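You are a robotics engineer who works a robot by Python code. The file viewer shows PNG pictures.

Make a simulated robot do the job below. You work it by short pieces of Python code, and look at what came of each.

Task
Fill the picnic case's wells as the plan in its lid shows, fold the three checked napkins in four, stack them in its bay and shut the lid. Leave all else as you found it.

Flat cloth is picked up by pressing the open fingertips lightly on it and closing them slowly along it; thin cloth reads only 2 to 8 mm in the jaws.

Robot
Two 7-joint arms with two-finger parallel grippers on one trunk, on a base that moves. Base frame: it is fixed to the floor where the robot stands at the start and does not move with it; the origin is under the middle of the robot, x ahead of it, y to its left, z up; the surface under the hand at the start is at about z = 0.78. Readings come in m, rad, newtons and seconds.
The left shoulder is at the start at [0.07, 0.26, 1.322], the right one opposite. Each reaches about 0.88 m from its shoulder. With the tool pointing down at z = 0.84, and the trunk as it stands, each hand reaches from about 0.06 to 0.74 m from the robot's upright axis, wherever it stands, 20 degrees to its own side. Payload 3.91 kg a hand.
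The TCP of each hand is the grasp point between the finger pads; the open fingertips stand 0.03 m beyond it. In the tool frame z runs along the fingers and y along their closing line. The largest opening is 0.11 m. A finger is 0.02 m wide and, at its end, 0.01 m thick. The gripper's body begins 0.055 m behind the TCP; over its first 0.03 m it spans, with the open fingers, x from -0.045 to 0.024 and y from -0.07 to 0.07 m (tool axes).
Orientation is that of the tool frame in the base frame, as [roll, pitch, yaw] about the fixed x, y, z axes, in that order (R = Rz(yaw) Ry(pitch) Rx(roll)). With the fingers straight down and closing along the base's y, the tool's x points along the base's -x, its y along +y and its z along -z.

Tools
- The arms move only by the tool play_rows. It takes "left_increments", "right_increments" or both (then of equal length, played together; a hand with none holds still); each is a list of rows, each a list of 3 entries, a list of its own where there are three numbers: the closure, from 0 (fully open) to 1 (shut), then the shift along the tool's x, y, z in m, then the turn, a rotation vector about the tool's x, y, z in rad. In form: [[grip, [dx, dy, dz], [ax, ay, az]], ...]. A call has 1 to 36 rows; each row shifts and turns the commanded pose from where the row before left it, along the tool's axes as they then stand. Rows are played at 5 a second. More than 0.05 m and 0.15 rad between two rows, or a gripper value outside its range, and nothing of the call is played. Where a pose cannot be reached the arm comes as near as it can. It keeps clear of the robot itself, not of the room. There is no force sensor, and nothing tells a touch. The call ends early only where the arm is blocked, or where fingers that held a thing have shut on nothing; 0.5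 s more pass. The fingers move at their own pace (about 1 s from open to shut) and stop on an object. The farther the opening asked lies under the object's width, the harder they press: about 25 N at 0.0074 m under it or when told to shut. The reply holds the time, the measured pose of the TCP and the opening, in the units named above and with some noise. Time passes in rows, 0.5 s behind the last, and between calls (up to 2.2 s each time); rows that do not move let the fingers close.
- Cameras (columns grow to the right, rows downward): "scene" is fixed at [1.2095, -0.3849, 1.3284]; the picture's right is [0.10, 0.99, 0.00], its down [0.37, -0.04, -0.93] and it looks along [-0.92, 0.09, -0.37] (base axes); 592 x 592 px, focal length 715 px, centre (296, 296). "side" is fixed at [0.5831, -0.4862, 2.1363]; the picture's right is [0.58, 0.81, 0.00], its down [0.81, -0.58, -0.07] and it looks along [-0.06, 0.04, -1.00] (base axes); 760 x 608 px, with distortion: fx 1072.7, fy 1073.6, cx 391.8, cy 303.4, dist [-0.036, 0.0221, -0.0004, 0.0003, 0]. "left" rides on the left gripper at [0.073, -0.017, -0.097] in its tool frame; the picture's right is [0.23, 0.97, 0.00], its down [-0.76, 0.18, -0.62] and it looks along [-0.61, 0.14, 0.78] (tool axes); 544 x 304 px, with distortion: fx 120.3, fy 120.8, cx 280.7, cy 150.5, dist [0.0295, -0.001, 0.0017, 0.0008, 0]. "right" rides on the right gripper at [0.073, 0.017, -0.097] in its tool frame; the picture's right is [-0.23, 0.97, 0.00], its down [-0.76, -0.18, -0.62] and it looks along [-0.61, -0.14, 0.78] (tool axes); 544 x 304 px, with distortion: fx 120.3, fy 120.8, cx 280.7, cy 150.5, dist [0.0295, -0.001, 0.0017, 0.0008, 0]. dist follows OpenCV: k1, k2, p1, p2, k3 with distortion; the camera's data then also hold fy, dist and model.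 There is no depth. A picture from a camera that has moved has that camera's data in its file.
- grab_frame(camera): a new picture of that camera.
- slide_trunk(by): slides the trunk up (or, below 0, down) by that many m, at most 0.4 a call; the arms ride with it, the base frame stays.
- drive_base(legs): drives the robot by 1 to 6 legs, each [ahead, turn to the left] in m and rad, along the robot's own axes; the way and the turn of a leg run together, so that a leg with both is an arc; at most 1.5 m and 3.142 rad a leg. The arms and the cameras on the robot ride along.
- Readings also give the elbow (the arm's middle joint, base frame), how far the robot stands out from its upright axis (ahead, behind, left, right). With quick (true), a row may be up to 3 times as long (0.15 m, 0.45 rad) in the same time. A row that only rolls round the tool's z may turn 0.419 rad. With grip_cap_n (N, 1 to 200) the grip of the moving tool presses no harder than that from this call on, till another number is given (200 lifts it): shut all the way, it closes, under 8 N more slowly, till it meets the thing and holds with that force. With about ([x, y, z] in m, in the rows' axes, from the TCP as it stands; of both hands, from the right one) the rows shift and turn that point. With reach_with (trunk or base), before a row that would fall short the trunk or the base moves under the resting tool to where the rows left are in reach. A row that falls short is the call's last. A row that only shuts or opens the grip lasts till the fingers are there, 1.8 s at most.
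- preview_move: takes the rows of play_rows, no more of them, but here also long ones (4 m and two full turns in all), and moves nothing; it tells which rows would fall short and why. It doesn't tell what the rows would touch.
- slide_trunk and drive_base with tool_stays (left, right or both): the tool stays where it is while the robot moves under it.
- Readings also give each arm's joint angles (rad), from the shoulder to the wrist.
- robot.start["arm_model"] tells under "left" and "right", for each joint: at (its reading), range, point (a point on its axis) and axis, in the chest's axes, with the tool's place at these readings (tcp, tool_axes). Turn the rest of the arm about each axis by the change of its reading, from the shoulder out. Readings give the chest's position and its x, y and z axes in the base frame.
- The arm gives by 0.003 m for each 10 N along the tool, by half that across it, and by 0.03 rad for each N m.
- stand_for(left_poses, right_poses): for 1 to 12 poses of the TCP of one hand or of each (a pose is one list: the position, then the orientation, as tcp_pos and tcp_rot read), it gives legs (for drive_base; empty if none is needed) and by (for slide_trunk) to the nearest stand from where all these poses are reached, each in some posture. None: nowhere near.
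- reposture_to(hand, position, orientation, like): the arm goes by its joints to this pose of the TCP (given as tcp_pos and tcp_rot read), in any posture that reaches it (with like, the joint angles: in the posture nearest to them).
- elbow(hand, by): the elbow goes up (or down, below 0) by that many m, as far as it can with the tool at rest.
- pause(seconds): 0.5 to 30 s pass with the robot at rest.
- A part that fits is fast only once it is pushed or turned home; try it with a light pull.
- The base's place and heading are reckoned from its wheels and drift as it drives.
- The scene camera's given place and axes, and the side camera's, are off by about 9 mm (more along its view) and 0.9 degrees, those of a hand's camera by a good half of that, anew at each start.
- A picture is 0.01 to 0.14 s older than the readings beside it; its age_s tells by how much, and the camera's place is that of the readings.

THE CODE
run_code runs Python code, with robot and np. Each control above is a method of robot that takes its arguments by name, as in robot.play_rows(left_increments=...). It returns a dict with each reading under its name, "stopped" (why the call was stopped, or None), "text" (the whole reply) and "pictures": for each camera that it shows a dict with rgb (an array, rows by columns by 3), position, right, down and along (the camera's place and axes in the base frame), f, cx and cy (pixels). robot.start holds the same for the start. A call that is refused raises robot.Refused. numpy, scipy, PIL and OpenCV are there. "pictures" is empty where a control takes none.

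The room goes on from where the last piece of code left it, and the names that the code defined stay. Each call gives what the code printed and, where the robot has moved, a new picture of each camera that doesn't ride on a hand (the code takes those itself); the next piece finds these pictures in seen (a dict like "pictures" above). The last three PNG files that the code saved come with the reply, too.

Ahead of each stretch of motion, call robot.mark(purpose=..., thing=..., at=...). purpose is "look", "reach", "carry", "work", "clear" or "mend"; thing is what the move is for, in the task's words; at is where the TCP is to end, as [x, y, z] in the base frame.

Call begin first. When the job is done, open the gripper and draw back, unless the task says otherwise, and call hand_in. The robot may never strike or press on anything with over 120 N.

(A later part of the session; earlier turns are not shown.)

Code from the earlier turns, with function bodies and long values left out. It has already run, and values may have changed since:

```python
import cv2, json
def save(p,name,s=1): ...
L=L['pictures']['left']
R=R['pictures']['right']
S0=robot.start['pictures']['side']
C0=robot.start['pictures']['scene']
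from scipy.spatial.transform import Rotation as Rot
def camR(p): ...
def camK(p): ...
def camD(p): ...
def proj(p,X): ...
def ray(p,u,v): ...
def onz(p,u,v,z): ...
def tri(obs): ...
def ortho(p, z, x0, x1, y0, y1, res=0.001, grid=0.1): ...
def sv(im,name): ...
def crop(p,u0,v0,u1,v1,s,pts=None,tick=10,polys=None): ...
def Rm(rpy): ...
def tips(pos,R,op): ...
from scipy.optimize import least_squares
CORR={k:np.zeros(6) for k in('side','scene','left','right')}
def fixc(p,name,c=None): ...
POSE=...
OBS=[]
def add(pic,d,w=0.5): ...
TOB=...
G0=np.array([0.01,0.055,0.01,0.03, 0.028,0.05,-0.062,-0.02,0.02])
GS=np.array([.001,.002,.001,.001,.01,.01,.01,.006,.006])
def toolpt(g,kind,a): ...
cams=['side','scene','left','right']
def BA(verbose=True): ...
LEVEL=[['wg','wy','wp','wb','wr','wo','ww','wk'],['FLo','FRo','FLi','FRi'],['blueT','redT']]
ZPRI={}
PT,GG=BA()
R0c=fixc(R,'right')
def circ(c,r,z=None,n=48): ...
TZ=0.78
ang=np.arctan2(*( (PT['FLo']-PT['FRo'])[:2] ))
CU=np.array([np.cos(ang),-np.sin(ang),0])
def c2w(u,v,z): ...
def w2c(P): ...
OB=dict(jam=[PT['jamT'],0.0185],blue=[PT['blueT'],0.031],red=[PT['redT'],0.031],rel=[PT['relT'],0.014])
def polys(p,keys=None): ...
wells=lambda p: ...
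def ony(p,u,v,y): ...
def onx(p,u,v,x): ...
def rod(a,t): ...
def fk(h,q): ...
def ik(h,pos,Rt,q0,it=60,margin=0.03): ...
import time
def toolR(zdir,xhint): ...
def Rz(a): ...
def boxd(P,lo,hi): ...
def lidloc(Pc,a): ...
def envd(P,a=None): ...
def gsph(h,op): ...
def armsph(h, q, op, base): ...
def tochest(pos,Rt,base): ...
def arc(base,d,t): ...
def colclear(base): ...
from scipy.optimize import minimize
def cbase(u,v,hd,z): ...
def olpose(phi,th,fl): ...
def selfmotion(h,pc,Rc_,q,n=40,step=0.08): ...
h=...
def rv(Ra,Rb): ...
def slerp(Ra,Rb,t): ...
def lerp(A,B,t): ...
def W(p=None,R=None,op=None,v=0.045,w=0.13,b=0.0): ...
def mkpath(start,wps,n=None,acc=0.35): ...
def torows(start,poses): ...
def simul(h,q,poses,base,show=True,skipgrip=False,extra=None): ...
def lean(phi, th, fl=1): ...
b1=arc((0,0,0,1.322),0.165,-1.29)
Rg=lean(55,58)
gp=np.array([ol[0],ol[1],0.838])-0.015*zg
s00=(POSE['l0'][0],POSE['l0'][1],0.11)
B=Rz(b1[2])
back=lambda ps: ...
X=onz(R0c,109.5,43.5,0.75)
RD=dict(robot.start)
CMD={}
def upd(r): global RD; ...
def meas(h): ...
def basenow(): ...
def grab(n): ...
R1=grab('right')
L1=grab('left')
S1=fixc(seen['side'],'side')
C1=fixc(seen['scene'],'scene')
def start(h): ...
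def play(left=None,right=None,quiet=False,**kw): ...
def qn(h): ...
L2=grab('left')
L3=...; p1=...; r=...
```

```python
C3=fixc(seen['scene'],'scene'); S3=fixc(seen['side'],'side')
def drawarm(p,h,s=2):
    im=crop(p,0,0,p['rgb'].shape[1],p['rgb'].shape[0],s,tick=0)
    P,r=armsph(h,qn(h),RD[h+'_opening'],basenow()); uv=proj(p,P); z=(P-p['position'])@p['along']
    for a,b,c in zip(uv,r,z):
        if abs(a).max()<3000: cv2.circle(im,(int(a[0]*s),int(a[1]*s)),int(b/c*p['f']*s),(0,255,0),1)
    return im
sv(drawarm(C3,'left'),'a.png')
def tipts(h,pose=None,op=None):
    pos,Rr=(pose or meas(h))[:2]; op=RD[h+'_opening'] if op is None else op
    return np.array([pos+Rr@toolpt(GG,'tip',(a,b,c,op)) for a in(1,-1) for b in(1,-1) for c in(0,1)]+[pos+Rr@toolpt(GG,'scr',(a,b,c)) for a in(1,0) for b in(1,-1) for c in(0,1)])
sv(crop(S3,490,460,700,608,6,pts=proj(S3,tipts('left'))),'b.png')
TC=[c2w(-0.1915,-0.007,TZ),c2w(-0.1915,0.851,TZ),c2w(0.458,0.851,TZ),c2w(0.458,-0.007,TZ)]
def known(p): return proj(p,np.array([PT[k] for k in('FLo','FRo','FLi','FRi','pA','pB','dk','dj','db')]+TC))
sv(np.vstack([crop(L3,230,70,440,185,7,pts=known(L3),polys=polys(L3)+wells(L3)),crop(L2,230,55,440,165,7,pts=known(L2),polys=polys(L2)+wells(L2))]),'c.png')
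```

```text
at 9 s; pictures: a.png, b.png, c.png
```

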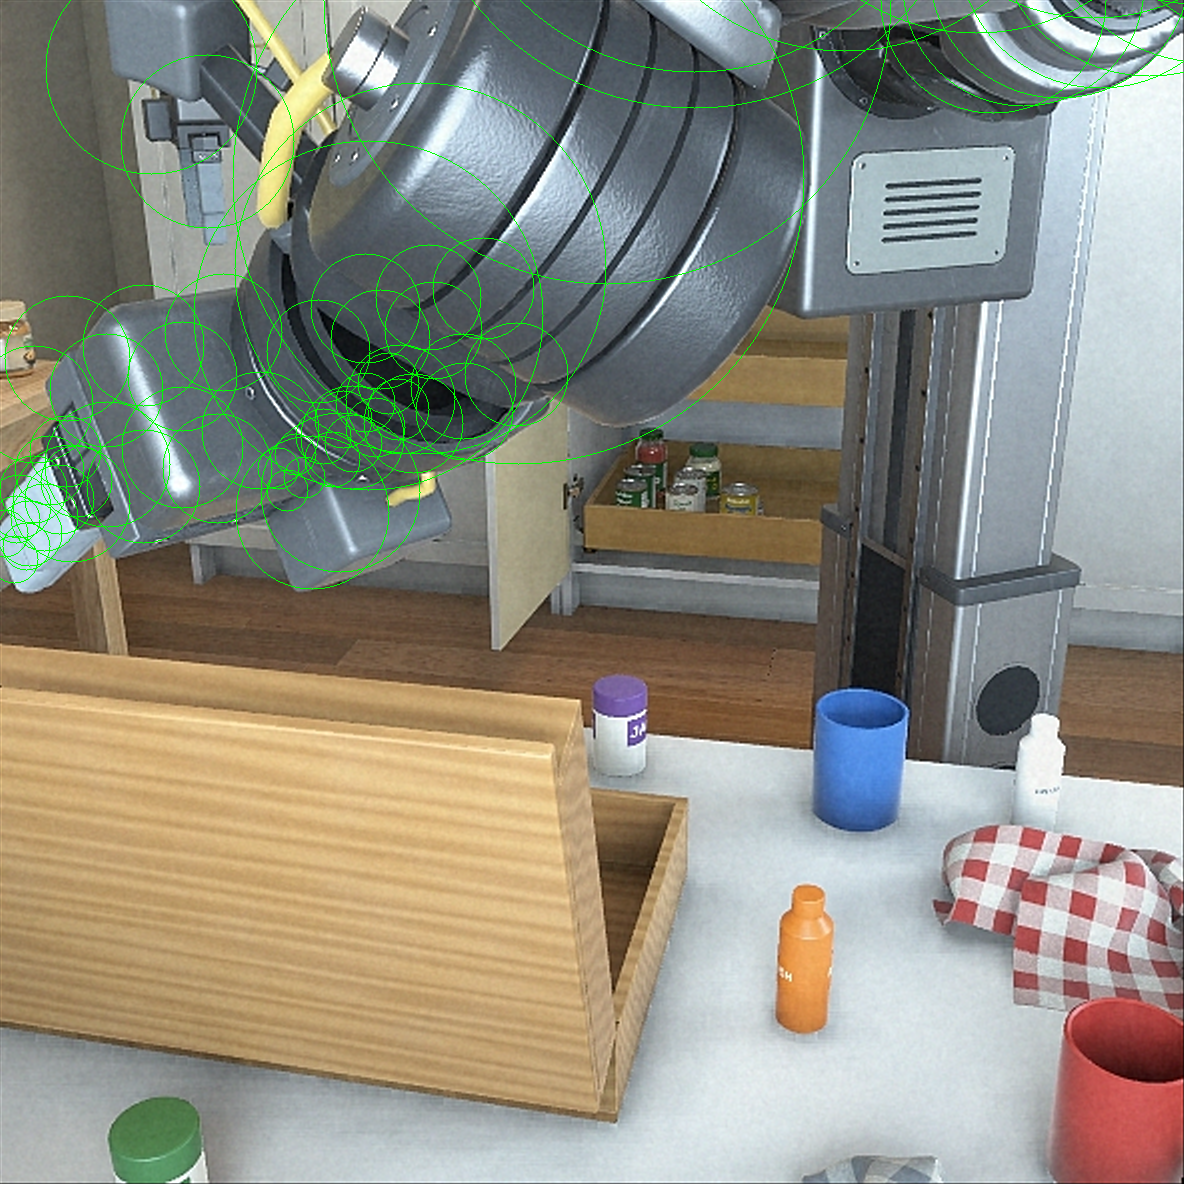

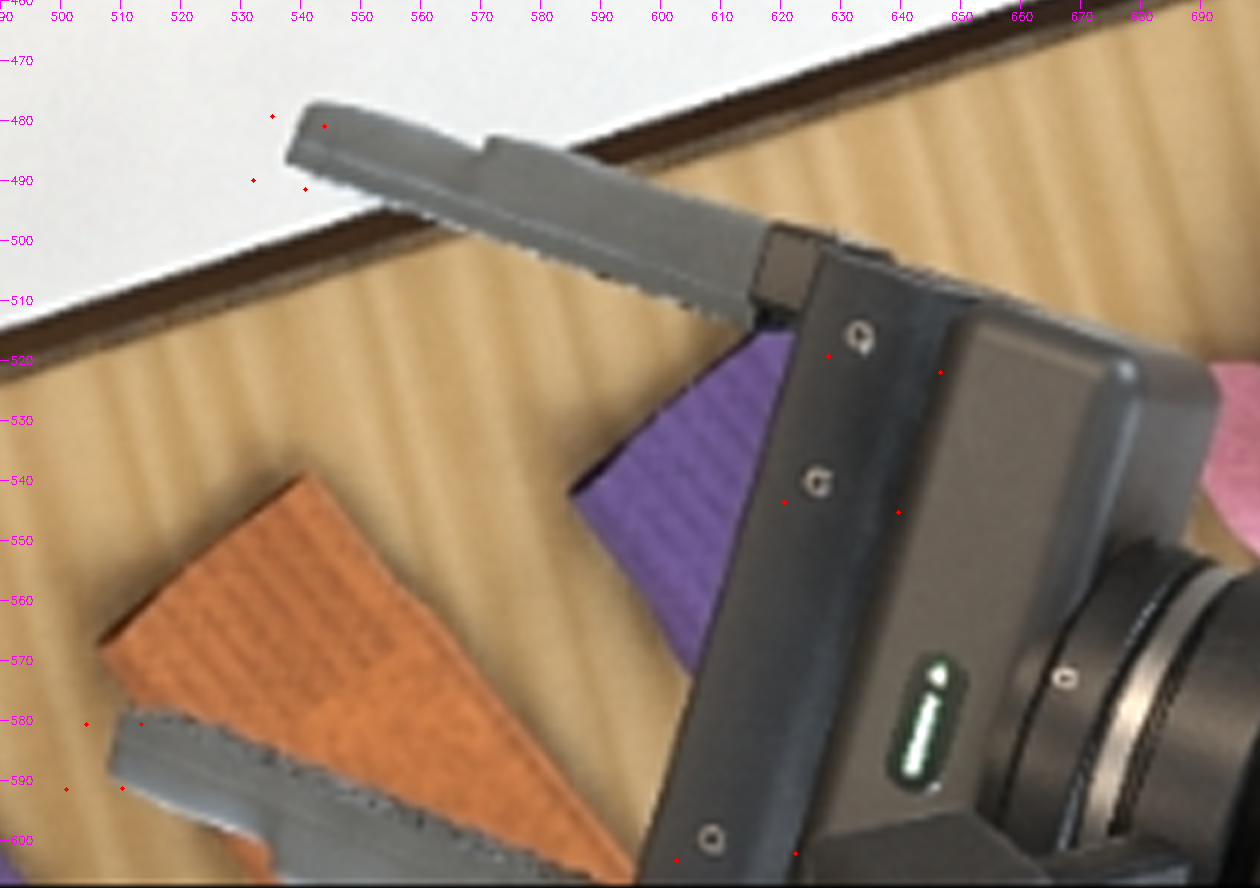

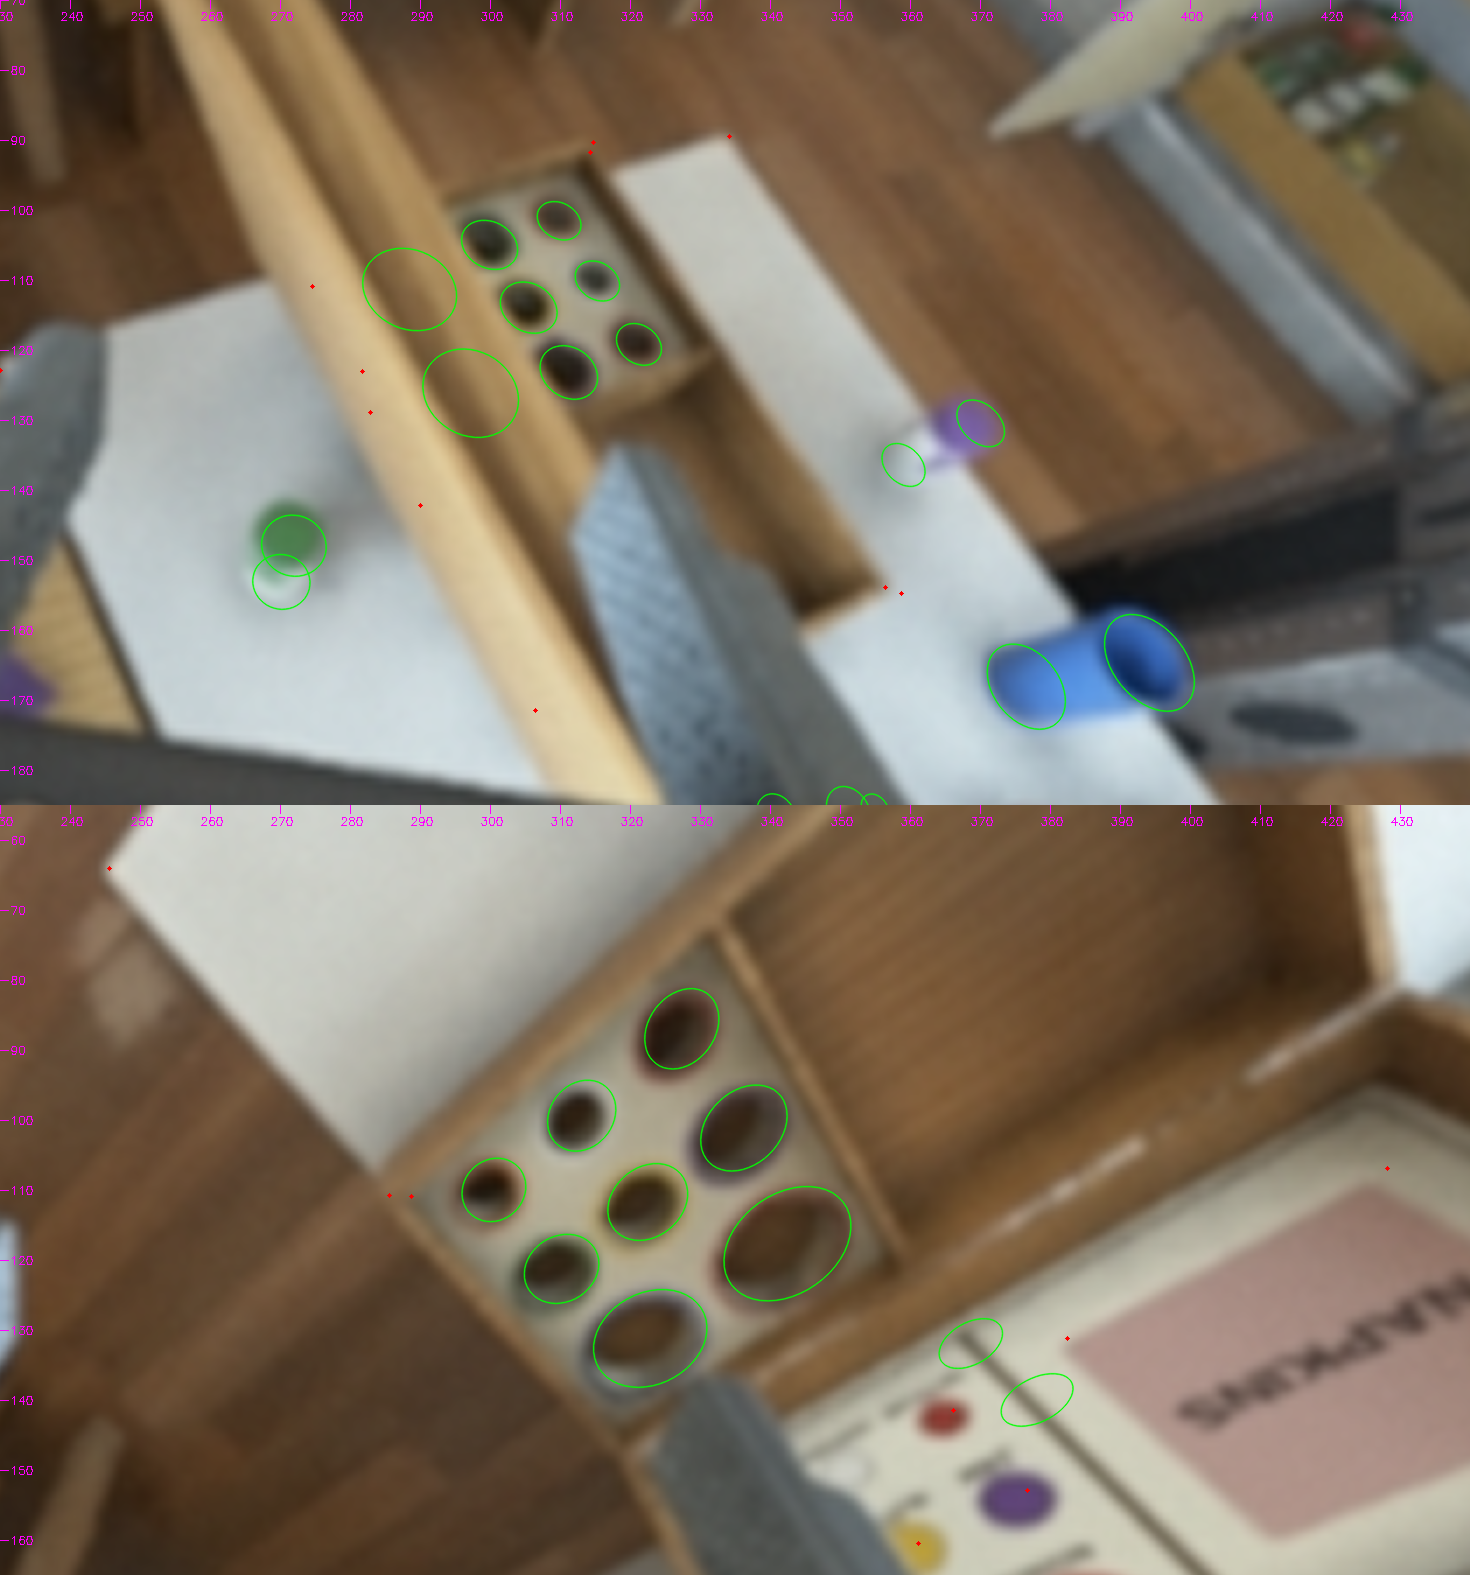

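```python
DR={0:np.zeros(3),1:np.zeros(3),2:np.zeros(3)}; DC={0:np.zeros(3),1:np.array([0.08,-0.025,0]),2:np.array([0.125,-0.094,0])}; STAND=2
def drf(pos,Rr,s,d=None):
    d=DR[s] if d is None else d; B=Rz(d[2])
    return B@(np.array(pos,float)-DC[s])+DC[s]+[d[0],d[1],0],B@Rr
def fixc(p,name,c=None,stand=None,d=None):
    c=CORR[name] if c is None else c
    raw=p.get('raw',p); s=stand if stand is not None else p.get('stand',STAND)
    Rc=camR(raw); U,_,Vt=np.linalg.svd(Rc); Rc=U@Vt; pos=np.array(raw['position'],float)
    if name in('left','right'): pos,Rt=drf(pos,Rc.T,s,d); Rc=Rt.T
    q=dict(raw); q['raw']=raw; q['name']=name; q['stand']=s
    q['position']=pos+c[:3]@Rc
    q['right'],q['down'],q['along']=Rot.from_rotvec(c[3:]).as_matrix().T@Rc
    return q
def rawpose(h): return (np.array(RD[h+'_tcp_pos']),Rm(RD[h+'_tcp_rot']),STAND)
def meas(h): return (*drf(*rawpose(h)),RD[h+'_opening'])
def basenow():
    a=RD['chest axes'][0]; c,B=drf(RD['chest position'],Rz(np.arctan2(a[1],a[0])),STAND); return (c[0],c[1],np.arctan2(B[1,0],B[0,0]),c[2])
PICS={k:fixc(p,n,stand=s) for k,(p,n,s) in dict(S0=(S0,'side',0),C0=(C0,'scene',0),L0=(L,'left',0),R0=(R,'right',0),L1=(L1,'left',1),R1=(R1,'right',1),L2=(L2,'left',2),L3=(L3,'left',2),S3=(S3,'side',2),S1=(S1,'side',1),C1=(C1,'scene',1)).items()}
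POSE={k:(v[0],v[1],0 if k[1]=='0' else 2) for k,v in POSE.items()}
def refix():
    for k,p in PICS.items(): PICS[k]=fixc(p,p['name'])
def BA(show=()):
    global GG
    names=sorted({o[1] for o in OBS if len({PICS[q[0]]['name'] if PICS[q[0]]['name'] in('side','scene') else q[0] for q in OBS if q[1]==o[1]})>1})
    P0=[tri([(PICS[o[0]],o[2],o[3]) for o in OBS if o[1]==n])[0] for n in names]
    sts=[s for s in DR if s]; ns=3*len(sts)
    x0=np.concatenate([CORR[c] for c in cams]+[GG]+[DR[s] for s in sts]+[np.ravel(P0)])
    bypic={k:[o for o in OBS if o[0]==k and o[1] in names] for k in PICS}
    AA={k:np.array([o[2:5] for o in os]) for k,os in bypic.items()}; IX={k:[names.index(o[1]) for o in os] for k,os in bypic.items()}
    cache={}
    def f(x,det=False):
        C={c:x[6*i:6*i+6] for i,c in enumerate(cams)}; g=x[24:33]; D={0:np.zeros(3),**dict(zip(sts,x[33:33+ns].reshape(-1,3)))}; PP=x[33+ns:].reshape(-1,3); P=dict(zip(names,PP))
        key=x[:33+ns].tobytes()
        if key not in cache:
            pc={k:fixc(p,p['name'],C[p['name']],d=D[p['stand']]) for k,p in PICS.items()}; tr=[]
            for o in TOB:
                pos,Rr=drf(*POSE[o[1]],D[POSE[o[1]][2]]); tr.append((proj(pc[o[0]],pos+Rr@toolpt(g,o[2],o[3]))-o[4:6])/o[6])
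            if len(cache)>200: cache.clear()
            cache[key]=(pc,np.concatenate(tr))
        pc,tr=cache[key]; r=[];lab=[]
        for k,os in bypic.items():
            if not os: continue
            A=AA[k]; r.append(((proj(pc[k],PP[IX[k]])-A[:,:2])/A[:,2:]).ravel()); lab+=[o[:2] for o in os]
        r.append(tr); lab+=[o[:4] for o in TOB]
        if det: return np.concatenate(r).reshape(-1,2),lab,P,C,g,D
        for c in cams: r.append(C[c]/((1 if c in('side','scene') else 0.55)*np.array([.006,.006,.012,.01,.01,.01])))
        r.append((g-G0)/GS); r.append(x[33:33+ns]/0.02)
        for grp in LEVEL:
            z=np.array([P[n][2] for n in grp if n in P])
            if len(z): r.append((z-z.mean())/0.0004)
        for n,(z,s) in ZPRI.items():
            if n in P: r.append([(P[n][2]-z)/s])
        return np.concatenate(r)
    s=least_squares(f,x0,x_scale=0.01,loss='soft_l1',f_scale=2,max_nfev=12)
    e,lab,P,C,g,D=f(s.x,True); sd=np.sqrt(np.diag(np.linalg.inv(s.jac.T@s.jac)))
    old={h:rawcmd(h) for h in CMD}
    for i,c in enumerate(cams): CORR[c]=C[c].copy(); print(c,np.round(C[c],4),np.round(sd[6*i:6*i+6],4))
    for i,k in enumerate(sts): DR[k]=D[k].copy(); print('drift',k,np.round(D[k],4),np.round(sd[33+3*i:36+3*i],4))
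    for h in old: CMD[h]=(*drf(*old[h],STAND),CMD[h][2])
    GG=g.copy(); print('g',np.round(g,4),'rms',np.sqrt((e**2).mean()))
    for l,q in zip(lab,e):
        if np.abs(q).max()>2.2: print(l,np.round(q,1))
    for n in P: PT[n]=P[n].copy()
    for n in show: print(n,np.round(PT[n],4),np.round(w2c(PT[n]),4))
    refix()
def rawcmd(h):
    d=DR[STAND]; B=Rz(-d[2]); return B@(CMD[h][0]-DC[STAND]-[d[0],d[1],0])+DC[STAND],B@CMD[h][1]
WR=dict(wo=.0175,ww=.0175,wk=.0175,wg=.0215,wy=.0215,wp=.0215,wb=.034,wr=.034)
def samp(img,uv): return cv2.remap(img,uv[...,0].astype(np.float32),uv[...,1].astype(np.float32),cv2.INTER_LINEAR)
def patchfit(p,n,ref,rin,rout,a0=None,a1=None,rng_=0.008):
    # shift (in its level plane) of the patch round point n, between the reference picture and p
    c=PT[n]; res=0.0005; g=np.arange(-rout-0.008,rout+0.008,res); X,Y=np.meshgrid(g,g,indexing='ij'); P=np.stack([X+c[0],Y+c[1],0*X+c[2]],-1)
    d=np.linalg.norm(p['position']-c); uv=proj(p,np.array([c,c+[.001,0,0],c+[0,.001,0]])); px=np.sqrt(abs(np.linalg.det(uv[1:]-uv[0])))
    T=samp(ref['rgb'].astype(np.float32),proj(ref,P)); T=cv2.GaussianBlur(T,(0,0),max(0.3,np.sqrt(max((0.8/px)**2-0.6**2,0))*0.001/res))
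    rr=np.hypot(X,Y); m=(rr>=rin)&(rr<=rout)
    if a0 is not None: m&=((np.degrees(np.arctan2(Y,X)+ang)-a0)%360)<(a1-a0)
    Pm=P[m][::2][None]; Tm=T[m][::2]; I=p['rgb'].astype(np.float32); Xm=np.c_[Tm,np.ones(len(Tm))]; Pi=np.linalg.pinv(Xm)
    def cost(dl):
        V=samp(I,proj(p,Pm+[dl[0],dl[1],0]))[0]; E=V-Xm@(Pi@V); return (E**2).sum()/((V-V.mean(0))**2).sum()
    best=min(((cost((a,b)),a,b) for a in np.arange(-rng_,rng_+1e-6,0.001) for b in np.arange(-rng_,rng_+1e-6,0.001)))
    s=minimize(lambda x:cost(x*1e-3),np.array(best[1:])*1e3,method='Nelder-Mead',options=dict(xatol=0.02,fatol=1e-5,initial_simplex=np.array(best[1:])*1e3+[[0,0],[.5,0],[0,.5]]))
    dl=np.array([*s.x*1e-3,0]); return proj(p,c+dl),dl,s.fun
# ring centres in the side picture
def ringc(p,n):
    c=PT[n]; I=p['rgb'].astype(np.float32); t=np.linspace(0,2*np.pi,90)[None]
    def cost(x):
        r=np.array([WR[n]+0.0012,WR[n]+0.0025,WR[n]+0.0035,WR[n]+0.0045,WR[n]+0.0055])[:,None]
        V=samp(I,proj(p,np.stack([c[0]+x[0]*1e-3+r*np.cos(t),c[1]+x[1]*1e-3+r*np.sin(t),c[2]+0*r*t],-1))); V=V/V.mean((0,2),keepdims=True)
        return V.var(1).sum()
    s=minimize(cost,[0,0],method='Nelder-Mead',options=dict(initial_simplex=[[0,0],[1,0],[0,1]],xatol=.01,fatol=1e-8)); return c+[*s.x*1e-3,0]
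OBS[:]=[o for o in OBS if o[1] not in WR]
for n in WR:
    PT[n]=ringc(PICS['S1'],n); print(n,np.round(w2c(PT[n]),4)); add('S1',{n:proj(PICS['S1'],PT[n])},0.25)
for k,ns in dict(R0=list(WR),L1=['wo','ww','wk','wg','wy','wp','wr'],L2=list(WR),L3=['wo','ww','wk','wy'],R1=['ww','wk','wp']).items():
    for n in ns:
        uv,dl,c=patchfit(PICS[k],n,PICS['S1'],WR[n]-0.0005,WR[n]+0.008); print(k,n,np.round(dl[:2]*1e3,1),round(c,2))
        if c<0.5: add(k,{n:uv},0.35)
add('L2',dict(dk=(364.7,142.5),dj=(375.3,154.1),pA=(381.5,132.8),pB=(425.3,108.8),tFR=(244.5,64.5)),0.4)
add('L3',dict(jamT=(369.5,129.8),blueT=(393.8,164.1),tFR=(333.5,89.2),oliT=(271.3,146.1)),0.4)
add('S1',dict(tFR=(127.3,95)));add('C0',dict(oliT=(77.5,563.8)));add('R1',dict(tFR=(296.6,41.3),pA=(414.6,147),pB=(464.6,131.8),FLo=(515.5,5.6,1.0)),0.5)
add('L1',dict(FLo=(304,59.3),FRo=(176.5,72.8),dk=(248,152.6),dj=(246.3,164.5),pA=(262,150.2),pB=(291.5,148.8)),0.5)
POSE['l3']=(POSE['l3'][0],POSE['l3'][1],2)
TOB+=[('S3','l3','scr',(1,1,1),633.2,515.9,.4),('S3','l3','scr',(1,1,0),626.2,540.3,.4),('S3','l3','scr',(1,-1,0),608.6,599.8,.4),('S3','l3','tip',(1,1,0,0.081),537.5,486.8,.7),('S3','l3','tip',(1,-1,0,0.081),510,578,.7)]
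LEVEL.append(['jamT','oliT']); ZPRI={'tFR':(0.78,0.002)}
t0=time.time(); BA(['oliT','jamT','blueT','redT','relT','tFR','nc1','FLo','FRo']+list(WR)); print(time.time()-t0)
```

```text
wo [0.0446 0.0387 0.8153]
ww [0.0446 0.0957 0.8153]
wk [0.0446 0.1527 0.8153]
wg [0.1086 0.0386 0.8153]
wy [0.1086 0.0956 0.8153]
wp [0.1086 0.1526 0.8153]
wb [0.1845 0.0516 0.8153]
wr [0.1846 0.1396 0.8153]
R0 wo [ 0.2 -0.1] 0.02
R0 ww [0.4 0.1] 0.06
R0 wk [ 0.7 -0.3] 0.04
R0 wg [ 0.7 -0.2] 0.05
R0 wy [ 0.1 -0.2] 0.06
R0 wp [ 0.5 -0.4] 0.05
R0 wb [ 0.3 -0.3] 0.04
R0 wr [-0.8 -1.4] 0.04
L1 wo [-3.  -2.7] 0.06
L1 ww [-0.9 -2. ] 0.05
L1 wk [-1.  -2.3] 0.03
L1 wg [-1.4 -3.7] 0.04
L1 wy [-1.4 -3.3] 0.05
L1 wp [-0.1 -3.1] 0.03
L1 wr [-2.7 -5.9] 0.08
L2 wo [-1.9 -4.5] 0.04
L2 ww [-1.1 -4.1] 0.08
L2 wk [-0.2 -4. ] 0.03
L2 wg [-0.9 -5.3] 0.04
L2 wy [-0.7 -4.5] 0.05
L2 wp [ 0.4 -4.3] 0.01
L2 wb [-1.6 -5.8] 0.1
L2 wr [-0.5 -5.5] 0.03
L3 wo [-0.1 -4.4] 0.02
L3 ww [ 2.5 -3.3] 0.08
L3 wk [ 1.4 -4.1] 0.04
L3 wy [ 0.4 -4. ] 0.22
R1 ww [-0.7 -3. ] 0.12
R1 wk [-0.2 -2.8] 0.04
R1 wp [ 0.5 -2.9] 0.04
side [-0.0024 -0.0013  0.0046 -0.0042 -0.0054 -0.0018] [0.002  0.0025 0.0017 0.0021 0.0016 0.0016]
scene [ 0.0019 -0.0024  0.0199 -0.0115 -0.0064  0.0031] [0.0024 0.0025 0.001  0.0031 0.0028 0.001 ]
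left [ 0.0006  0.001   0.0064  0.0123 -0.0081 -0.0004] [0.0002 0.0007 0.0008 0.0014 0.0009 0.0011]
right [ 0.0023  0.0028  0.0055 -0.0001  0.0036  0.0002] [0.0002 0.0007 0.0008 0.0022 0.0014 0.0014]
drift 1 [-0.0021  0.0011  0.006 ] [0.0012 0.0009 0.0022]
drift 2 [-0.0009  0.0029  0.0045] [0.001 0.001 0.002]
g [ 0.0096  0.0558  0.0097  0.0295  0.0252  0.0459 -0.0649 -0.0246  0.0237] rms 0.4991771590516896
oliT [ 0.6636 -0.5329  0.8481] [0.353  0.198  0.8481]
jamT [ 0.2348 -0.2698  0.8482] [-0.1363  0.3148  0.8482]
blueT [ 0.3184 -0.1085  0.8631] [-0.107   0.4941  0.8631]
redT [ 0.6672 -0.0728  0.8632] [0.2134 0.6365 0.8632]
relT [ 0.5374 -0.1992  0.8645] [0.1293 0.476  0.8645]
tFR [ 0.0819 -0.5585  0.7787] [-0.1919 -0.0071  0.7787]
nc1 [ 0.5378 -0.073   0.7797] [0.0904 0.5961 0.7797]
FLo [ 0.3874 -0.2424  0.8396] [2.000e-04 3.883e-01 8.396e-01]
FRo [ 0.2667 -0.6117  0.8395] [ 3.000e-04 -2.000e-04  8.395e-01]
wo [ 0.3206 -0.5889  0.8153] [0.0445 0.0382 0.8153]
ww [ 0.3386 -0.5345  0.8153] [0.0447 0.0955 0.8153]
wk [ 0.3563 -0.4803  0.8154] [0.0447 0.1525 0.8154]
wg [ 0.3817 -0.6089  0.8154] [0.1087 0.0382 0.8154]
wy [ 0.3994 -0.5546  0.8154] [0.1086 0.0953 0.8154]
wp [ 0.4173 -0.5003  0.8155] [0.1088 0.1525 0.8155]
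wb [ 0.458  -0.6201  0.8154] [0.1847 0.0513 0.8154]
wr [ 0.4853 -0.5365  0.8154] [0.1846 0.1392 0.8154]
1.8511860370635986
at 9 s; pictures: none, as the robot has not moved
```

```python
def armsph(h,q,op,base):
    p,Rr,pts,axs=fk(h,q); G=gsph(h,op)
    P=[G[:,:3]@Rr.T+p]; r=[G[:,3]]
    for a,b,rad,n in[(pts[5],pts[4],0.05,3),(pts[4],pts[3],0.048,7),(pts[3],pts[1],0.06,8),(pts[5]-0.028*axs[5],pts[5]+0.028*axs[5],0.047,2),(pts[4]-0.028*axs[4],pts[4]+0.028*axs[4],0.05,2)]:
        P.append(np.linspace(a,b,n)); r.append(np.full(n,rad))
    return np.vstack(P)@Rz(base[2]).T+[base[0],base[1],base[3]],np.concatenate(r)
ol=PT['oliT'].copy(); OB['olive'][0]=ol
b=basenow()
for z in np.linspace(b[3],1.15,6):
    P,r_=armsph('left',qn('left'),0.08,(*b[:3],z)); print(round(z,3),np.round((envd(P)-r_[:,None]).min(0),3))
Rg=lean(56,58); zg=Rg[:,2]; gp=np.array([ol[0],ol[1],0.837])-0.016*zg
s=start('left'); s=(s[0]-[0,0,b[3]-1.15],s[1],s[2])
p2=mkpath(s,[W(gp-0.06*zg,Rg,0.07)]); q=simul('left',qn('left'),p2,(*b[:3],1.15))
q=simul('left',q,mkpath(p2[-1],[W(gp,v=0.02)]),(*b[:3],1.15))
for qq in selfmotion('left',*tochest(gp,Rg,(*b[:3],1.15)),q)[::6]:
    P,r_=armsph('left',qq,0.07,(*b[:3],1.15)); print(np.round(qq,2),np.round((envd(P)-r_[:,None])[len(gsph('left',.07)):].min(0),3))
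```

```text
1.322 [0.105 0.364 0.386]
1.287 [0.073 0.333 0.352]
1.253 [0.042 0.303 0.318]
1.219 [0.022 0.274 0.283]
1.184 [0.025 0.247 0.249]
1.15 [0.036 0.221 0.215]
0 [0.435 0.301 1.006] [ 2.    1.27 -2.15  1.25 -0.83  1.08 -2.4 ] [0.    0.047 0.036 0.21  0.203 0.107 0.419]
3 [0.401 0.264 0.91 ] [ 1.64  1.26 -2.01  1.37 -0.48  0.91 -2.24] [0.    0.123 0.038 0.129 0.107 0.035 0.556]
5 [0.389 0.251 0.877] [ 1.54  1.22 -1.99  1.38 -0.38  0.86 -2.21] [0.    0.033 0.038 0.108 0.074 0.029 0.578]
left n=6 maxerr 0.0000 dq 0.13 lid 0.036 case 0.108 table 0.074 arm 0.029 jm 0.42
0 [0.383 0.243 0.871] [ 1.51  1.21 -1.98  1.38 -0.35  0.84 -2.2 ] [0.    0.025 0.035 0.101 0.067 0.024 0.588]
3 [0.361 0.209 0.845] [ 1.43  1.14 -1.95  1.39 -0.27  0.76 -2.15] [0.    0.017 0.022 0.076 0.042 0.011 0.619]
left n=4 maxerr 0.0001 dq 0.03 lid 0.022 case 0.076 table 0.042 arm 0.011 jm 0.59
[ 1.7   1.04 -2.53  1.4   0.24  0.76 -1.86] [0.016 0.174 0.096]
[ 1.57  1.11 -2.22  1.4  -0.05  0.77 -2.02] [0.012 0.18  0.098]
[ 1.4   1.14 -1.89  1.39 -0.32  0.75 -2.17] [0.012 0.183 0.1  ]
[ 1.21  1.14 -1.55  1.37 -0.56  0.72 -2.32] [0.014 0.18  0.102]
[ 1.03  1.11 -1.22  1.33 -0.8   0.67 -2.46] [0.019 0.179 0.104]
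[ 0.87  1.05 -0.89  1.27 -1.05  0.58 -2.6 ] [0.028 0.177 0.107]
[ 0.77  0.96 -0.57  1.19 -1.29  0.44 -2.74] [0.038 0.176 0.11 ]
at 9 s; pictures: none, as the robot has not moved
```

```python
best=[]
for z in (1.12,1.15,1.18):
  for phi in (48,52,56,60):
    for th in (58,61,64):
        Rt=lean(phi,th); g_=np.array([ol[0],ol[1],0.837])-0.016*Rt[:,2]; bb=(*b[:3],z)
        qq,e=ik('left',*tochest(g_,Rt,bb),q); P,r_=armsph('left',qq,0.07,bb); d=envd(P)-r_[:,None]; n=len(gsph('left',.07))
        best.append((round(min(d[:,0].min(),1),4),z,phi,th,round(d[:n,0].min(),3),round(d[n:,0].min(),3),round(e,4)))
best.sort(reverse=True); print(*best[:6],sep='\n')
_,zt,phi,th=[x for x in best if x[1]==1.15][0][:4]
Rg=lean(phi,th); zg=Rg[:,2]; gp=np.array([ol[0],ol[1],0.837])-0.016*zg
upd(robot.slide_trunk(by=float(1.15-b[3]))); CMD.clear(); print(RD['left_tcp_pos'],RD['chest position'],RD['left_joint angles'])
p2=mkpath(start('left'),[W(gp-0.06*zg,Rg,0.07,v=0.035)]); q=simul('left',qn('left'),p2,basenow(),show=False)
play(left=p2)
L4=grab('left'); save(L4,'a.png',2.5)
sv(crop(L4,200,60,370,190,8,polys=polys(L4,['olive'])),'b.png')
```

```text
(np.float64(0.0244), 1.15, 48, 61, np.float64(0.024), np.float64(0.026), np.float64(0.0001))
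(np.float64(0.0244), 1.12, 48, 61, np.float64(0.024), np.float64(0.03), np.float64(0.0001))
(np.float64(0.0243), 1.18, 48, 64, np.float64(0.024), np.float64(0.027), np.float64(0.0))
(np.float64(0.0242), 1.15, 48, 64, np.float64(0.024), np.float64(0.032), np.float64(0.0001))
(np.float64(0.0242), 1.12, 48, 64, np.float64(0.024), np.float64(0.036), np.float64(0.0001))
(np.float64(0.0235), 1.12, 48, 58, np.float64(0.025), np.float64(0.023), np.float64(0.0001))
[0.778, -0.4639, 1.0187] [0.1264, -0.0942, 1.1498] [2.056, 1.25, -2.203, 1.223, -0.86, 1.112, -2.423]
left n=7 maxerr 0.0000 dq 0.11 lid 0.037 case 0.116 table 0.072 arm 0.047 jm 0.38
left at [ 0.7212 -0.4996  0.8731] case [0.3974 0.2476 0.8731] err mm [ 0.   0.2 -0.7] rot [0.006 0.003 0.003] op 0.0711 q [1.494, 1.126, -1.991, 1.18, -0.408, 1.093, -2.34] elbow [0.34 0.57 1.12] chest z 1.1497
at 14 s; pictures: scene, side, a.png, b.png
```

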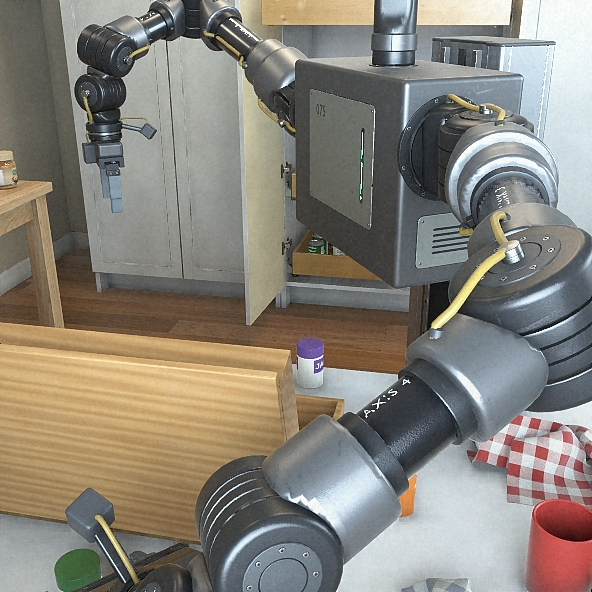

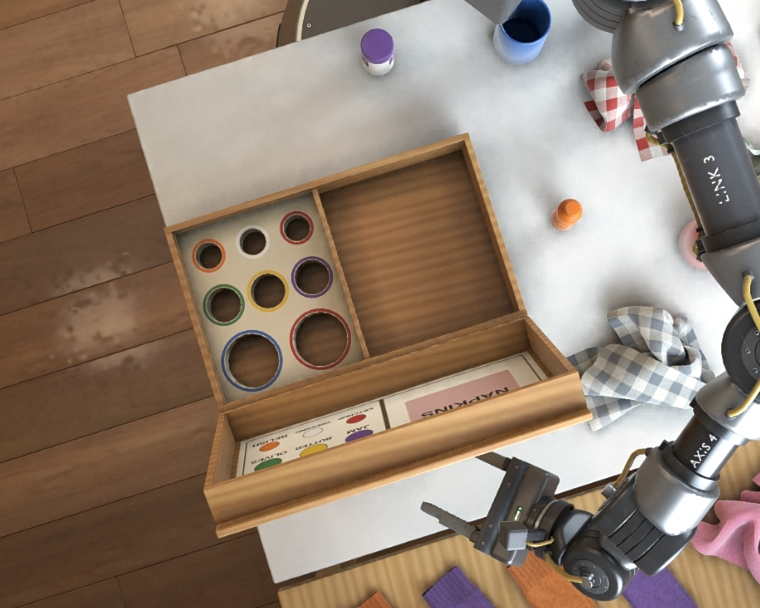

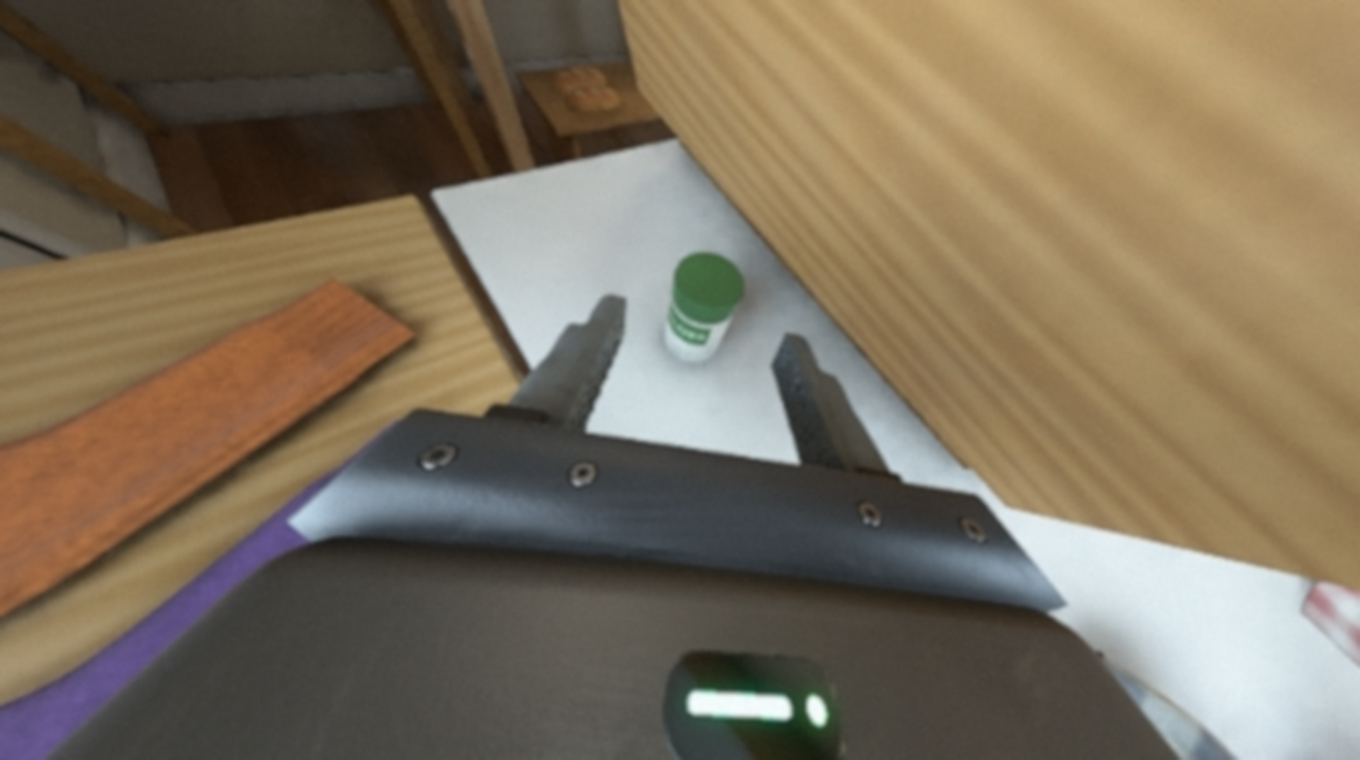

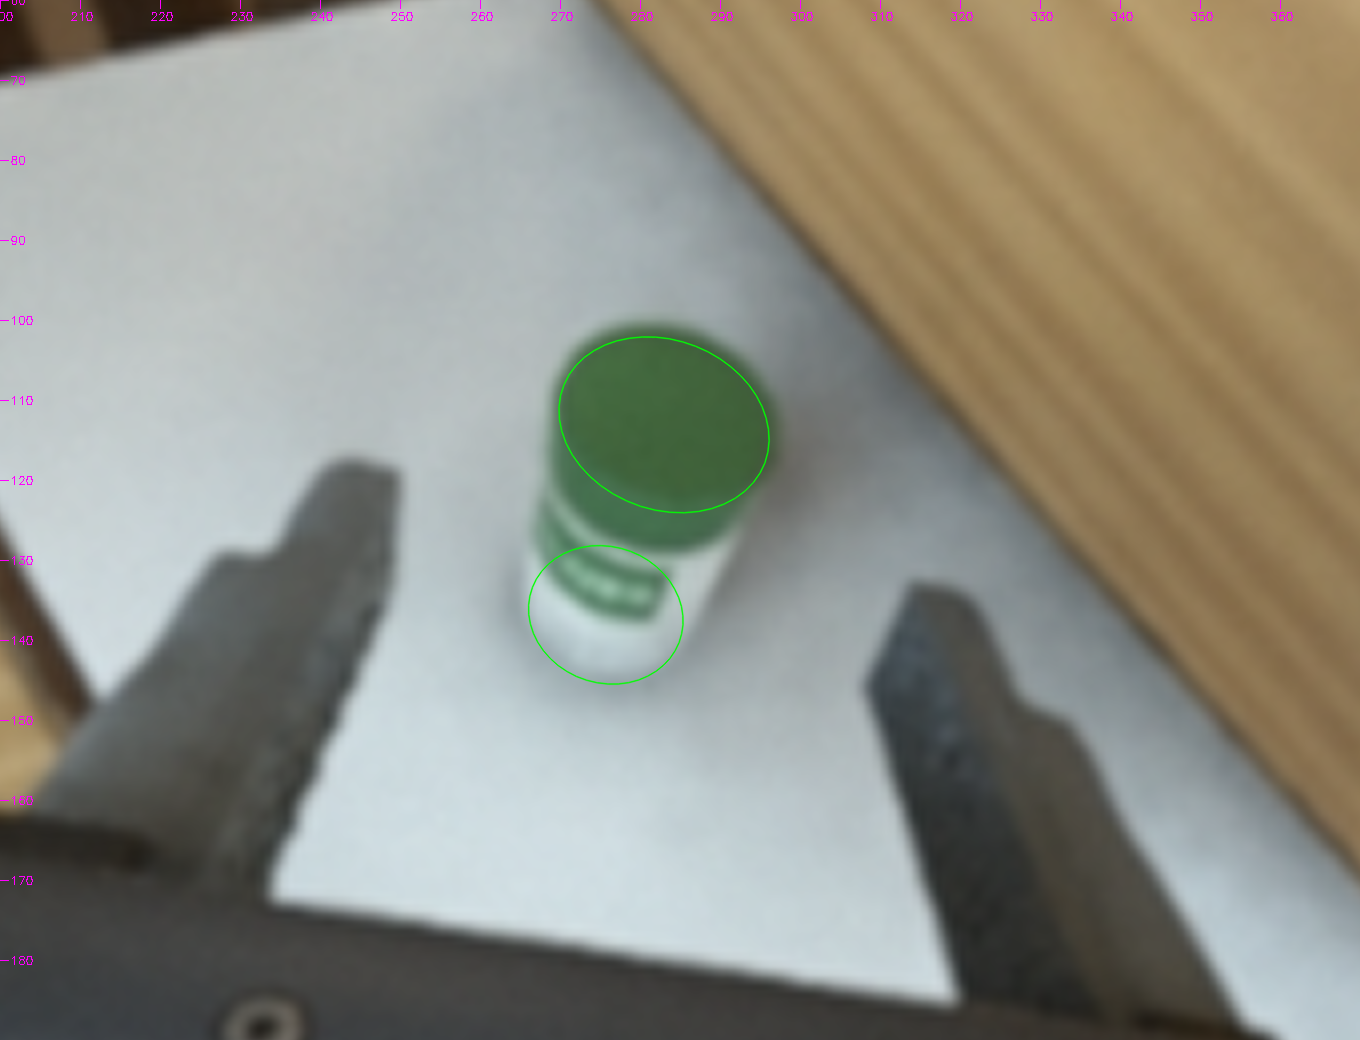

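```python
def hold(h,op,n=1): s=start(h); return [(s[0],s[1],op)]*n
p=mkpath(start('left'),[W(gp,op=0.06,v=0.02)]); p+=[(gp,Rg,0.0)]
play(left=p,grip_cap_n=25)
L5=grab('left'); G5=meas('left'); print(G5[2])
robot.mark(purpose='carry',thing='olives',at=[float(x) for x in c2w(0.1087,0.05,0.853)])
if 0.03<G5[2]<0.045:
    p=mkpath(start('left'),[W(gp+[0,0,0.035]-0.02*zg+0.008*CU,b=0.02,v=0.025),W(c2w(0.43,0.27,0.96))]); simul('left',qn('left'),p,basenow(),show=False)
    play(left=p); L6=grab('left')
    OB['olive'][1]=0.02
    sv(np.hstack([crop(L5,230,90,340,190,7,polys=polys(L5,['olive'])),crop(L6,230,90,340,190,7,polys=polys(L5,['olive']))]),'a.png')
```

```text
left at [ 0.6763 -0.5266  0.8439] case [0.3632 0.208  0.8439] err mm [ 0.7 -0.7 -0.9] rot [ 0.002  0.    -0.002] op 0.0391 q [1.393, 1.068, -1.915, 1.237, -0.344, 0.967, -2.281] elbow [0.34 0.55 1.1 ] chest z 1.1497
0.0391
left n=6 maxerr 0.0001 dq 0.11 lid 0.037 case 0.110 table 0.055 arm 0.028 jm 0.41
left at [ 0.7599 -0.4877  0.9599] case [0.4305 0.2709 0.9599] err mm [ 0.7  0.7 -0.1] rot [ 0.002  0.    -0.002] op 0.0391 q [1.792, 1.141, -2.157, 1.115, -0.611, 1.237, -2.405] elbow [0.34 0.57 1.17] chest z 1.1497
at 18 s; pictures: scene, side, a.png
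```

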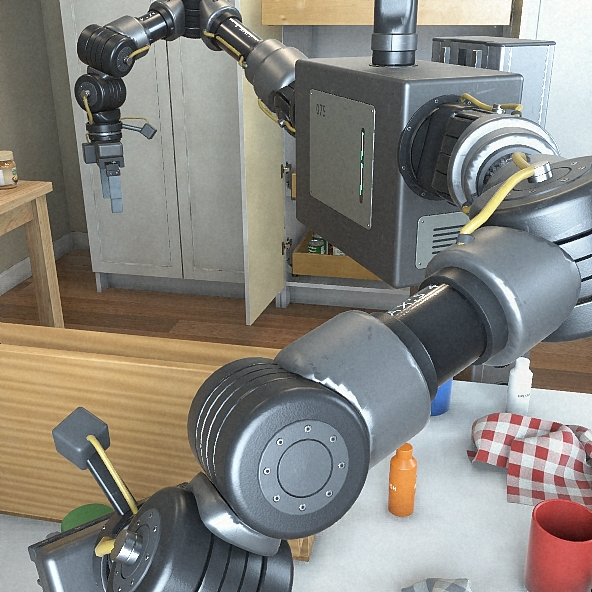

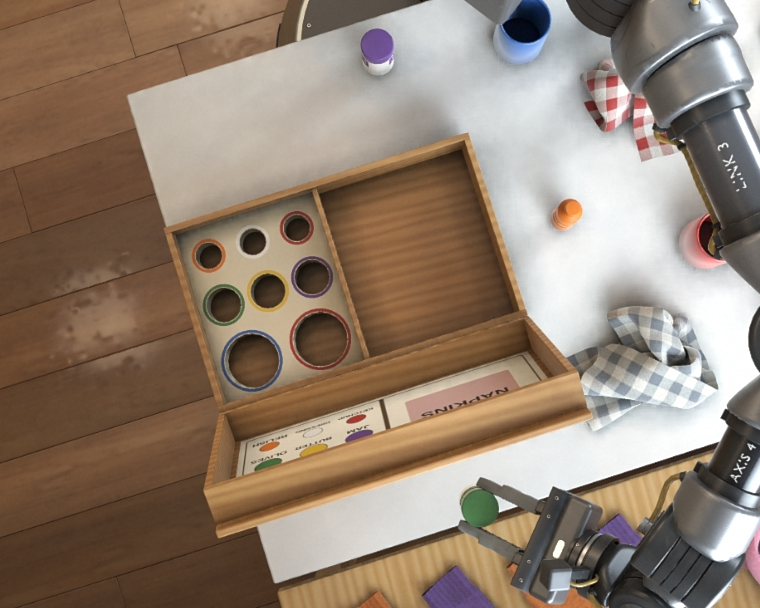

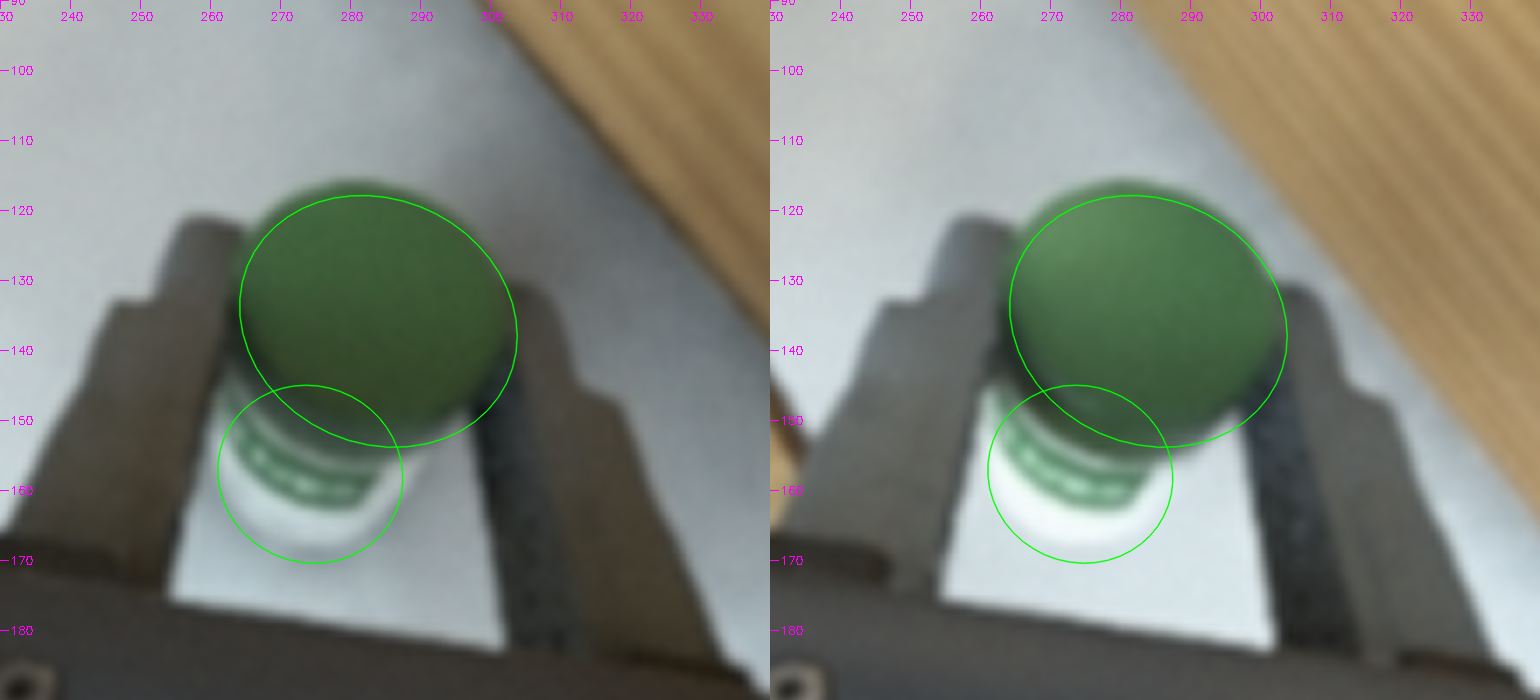

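```python
b=basenow()
print([np.round((lambda P,r_:(envd(P)-r_[:,None]).min())(*armsph('left',qn('left'),0.04,(*b[:3],z))),3) for z in np.linspace(b[3],1.37,8)])
jt=onz(L5,282.2,133.0,0.848); print(jt-ol)
jl=G5[1].T@(jt-G5[0]); print(jl)    # jar top in the tool frame
Rw=lean(90,th)
def tcpfor(top,Rt,loc): return np.array(top)-Rt@loc
hov=tcpfor([*PT['wg'][:2],0.8154+0.068+0.012],Rw,jl)
s=start('left'); s=(s[0]+[0,0,1.37-b[3]],s[1],0.0)
p3=mkpath(s,[W(c2w(0.2,0.14,1.185),lean(72,th),b=0.1),W(hov+[0,0,0.07],Rw,b=0.04),W(hov,v=0.02)])
q=simul('left',qn('left'),p3,(*b[:3],1.37))
print('jar to lid',min(envd(np.array([p+Q@jl-[0,0,z] for p,Q,o in p3 for z in(0.015,0.053)]))[:,0])-0.025)
upd(robot.slide_trunk(by=float(1.37-b[3]))); CMD.clear()
m=meas('left'); p3=mkpath((m[0],m[1],0.0),[W(c2w(0.2,0.14,1.185),lean(72,th),b=0.1),W(hov+[0,0,0.07],Rw,b=0.04),W(hov,v=0.02)])
play(left=p3); L7=grab('left'); S7=grab('side'); m=meas('left')
top=m[0]+m[1]@jl; jp=lambda p:[proj(p,circ(top,0.02)),proj(p,circ(top,0.0187,top[2]-0.068))]
sv(crop(S7,170,230,330,380,8,polys=jp(S7)+wells(S7),pts=proj(S7,tipts('left'))),'a.png')
sv(crop(L7,200,80,370,190,8,polys=jp(L7)+wells(L7)),'b.png')
```

```text
[np.float64(0.062), np.float64(0.052), np.float64(0.041), np.float64(0.031), np.float64(0.029), np.float64(0.045), np.float64(0.071), np.float64(0.1)]
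[-4.89248086e-05 -2.95319709e-03 -1.19243615e-04]
[ 0.01121542 -0.00157672  0.01178508]
0 [0.417 0.263 1.181] [ 1.77  1.17 -2.09  1.2  -0.61  1.15 -2.36] [0.    0.088 0.101 0.361 0.378 0.199 0.476]
3 [0.315 0.205 1.183] [ 1.62  1.3  -1.82  1.76 -0.42  0.56 -1.96] [0.    0.213 0.097 0.329 0.381 0.141 0.742]
6 [0.204 0.138 1.156] [ 1.49  1.15 -1.82  2.1  -0.24 -0.11 -1.72] [0.    0.223 0.103 0.295 0.354 0.122 0.415]
9 [0.144 0.088 1.049] [ 1.2   0.88 -1.86  2.03  0.08 -0.52 -1.84] [0.    0.116 0.083 0.188 0.247 0.069 0.485]
12 [0.108 0.055 0.945] [ 0.96  0.64 -1.87  1.77  0.36 -0.6  -1.98] [0.    0.083 0.089 0.084 0.143 0.059 0.693]
15 [0.107 0.054 0.891] [ 0.88  0.57 -1.89  1.6   0.43 -0.5  -2.  ] [0.    0.042 0.073 0.03  0.089 0.053 0.672]
left n=16 maxerr 0.0001 dq 0.23 lid 0.073 case 0.030 table 0.089 arm 0.053 jm 0.40
jar to lid 0.03871474070778621
left at [ 0.3855 -0.5936  0.8916] case [0.1076 0.0539 0.8916] err mm [ 0.4 -0.2  0.3] rot [0.004 0.001 0.004] op 0.0391 q [0.894, 0.571, -1.922, 1.6, 0.447, -0.511, -1.991] elbow [0.25 0.43 1.15] chest z 1.3701
at 25 s; pictures: scene, side, a.png, b.png
```

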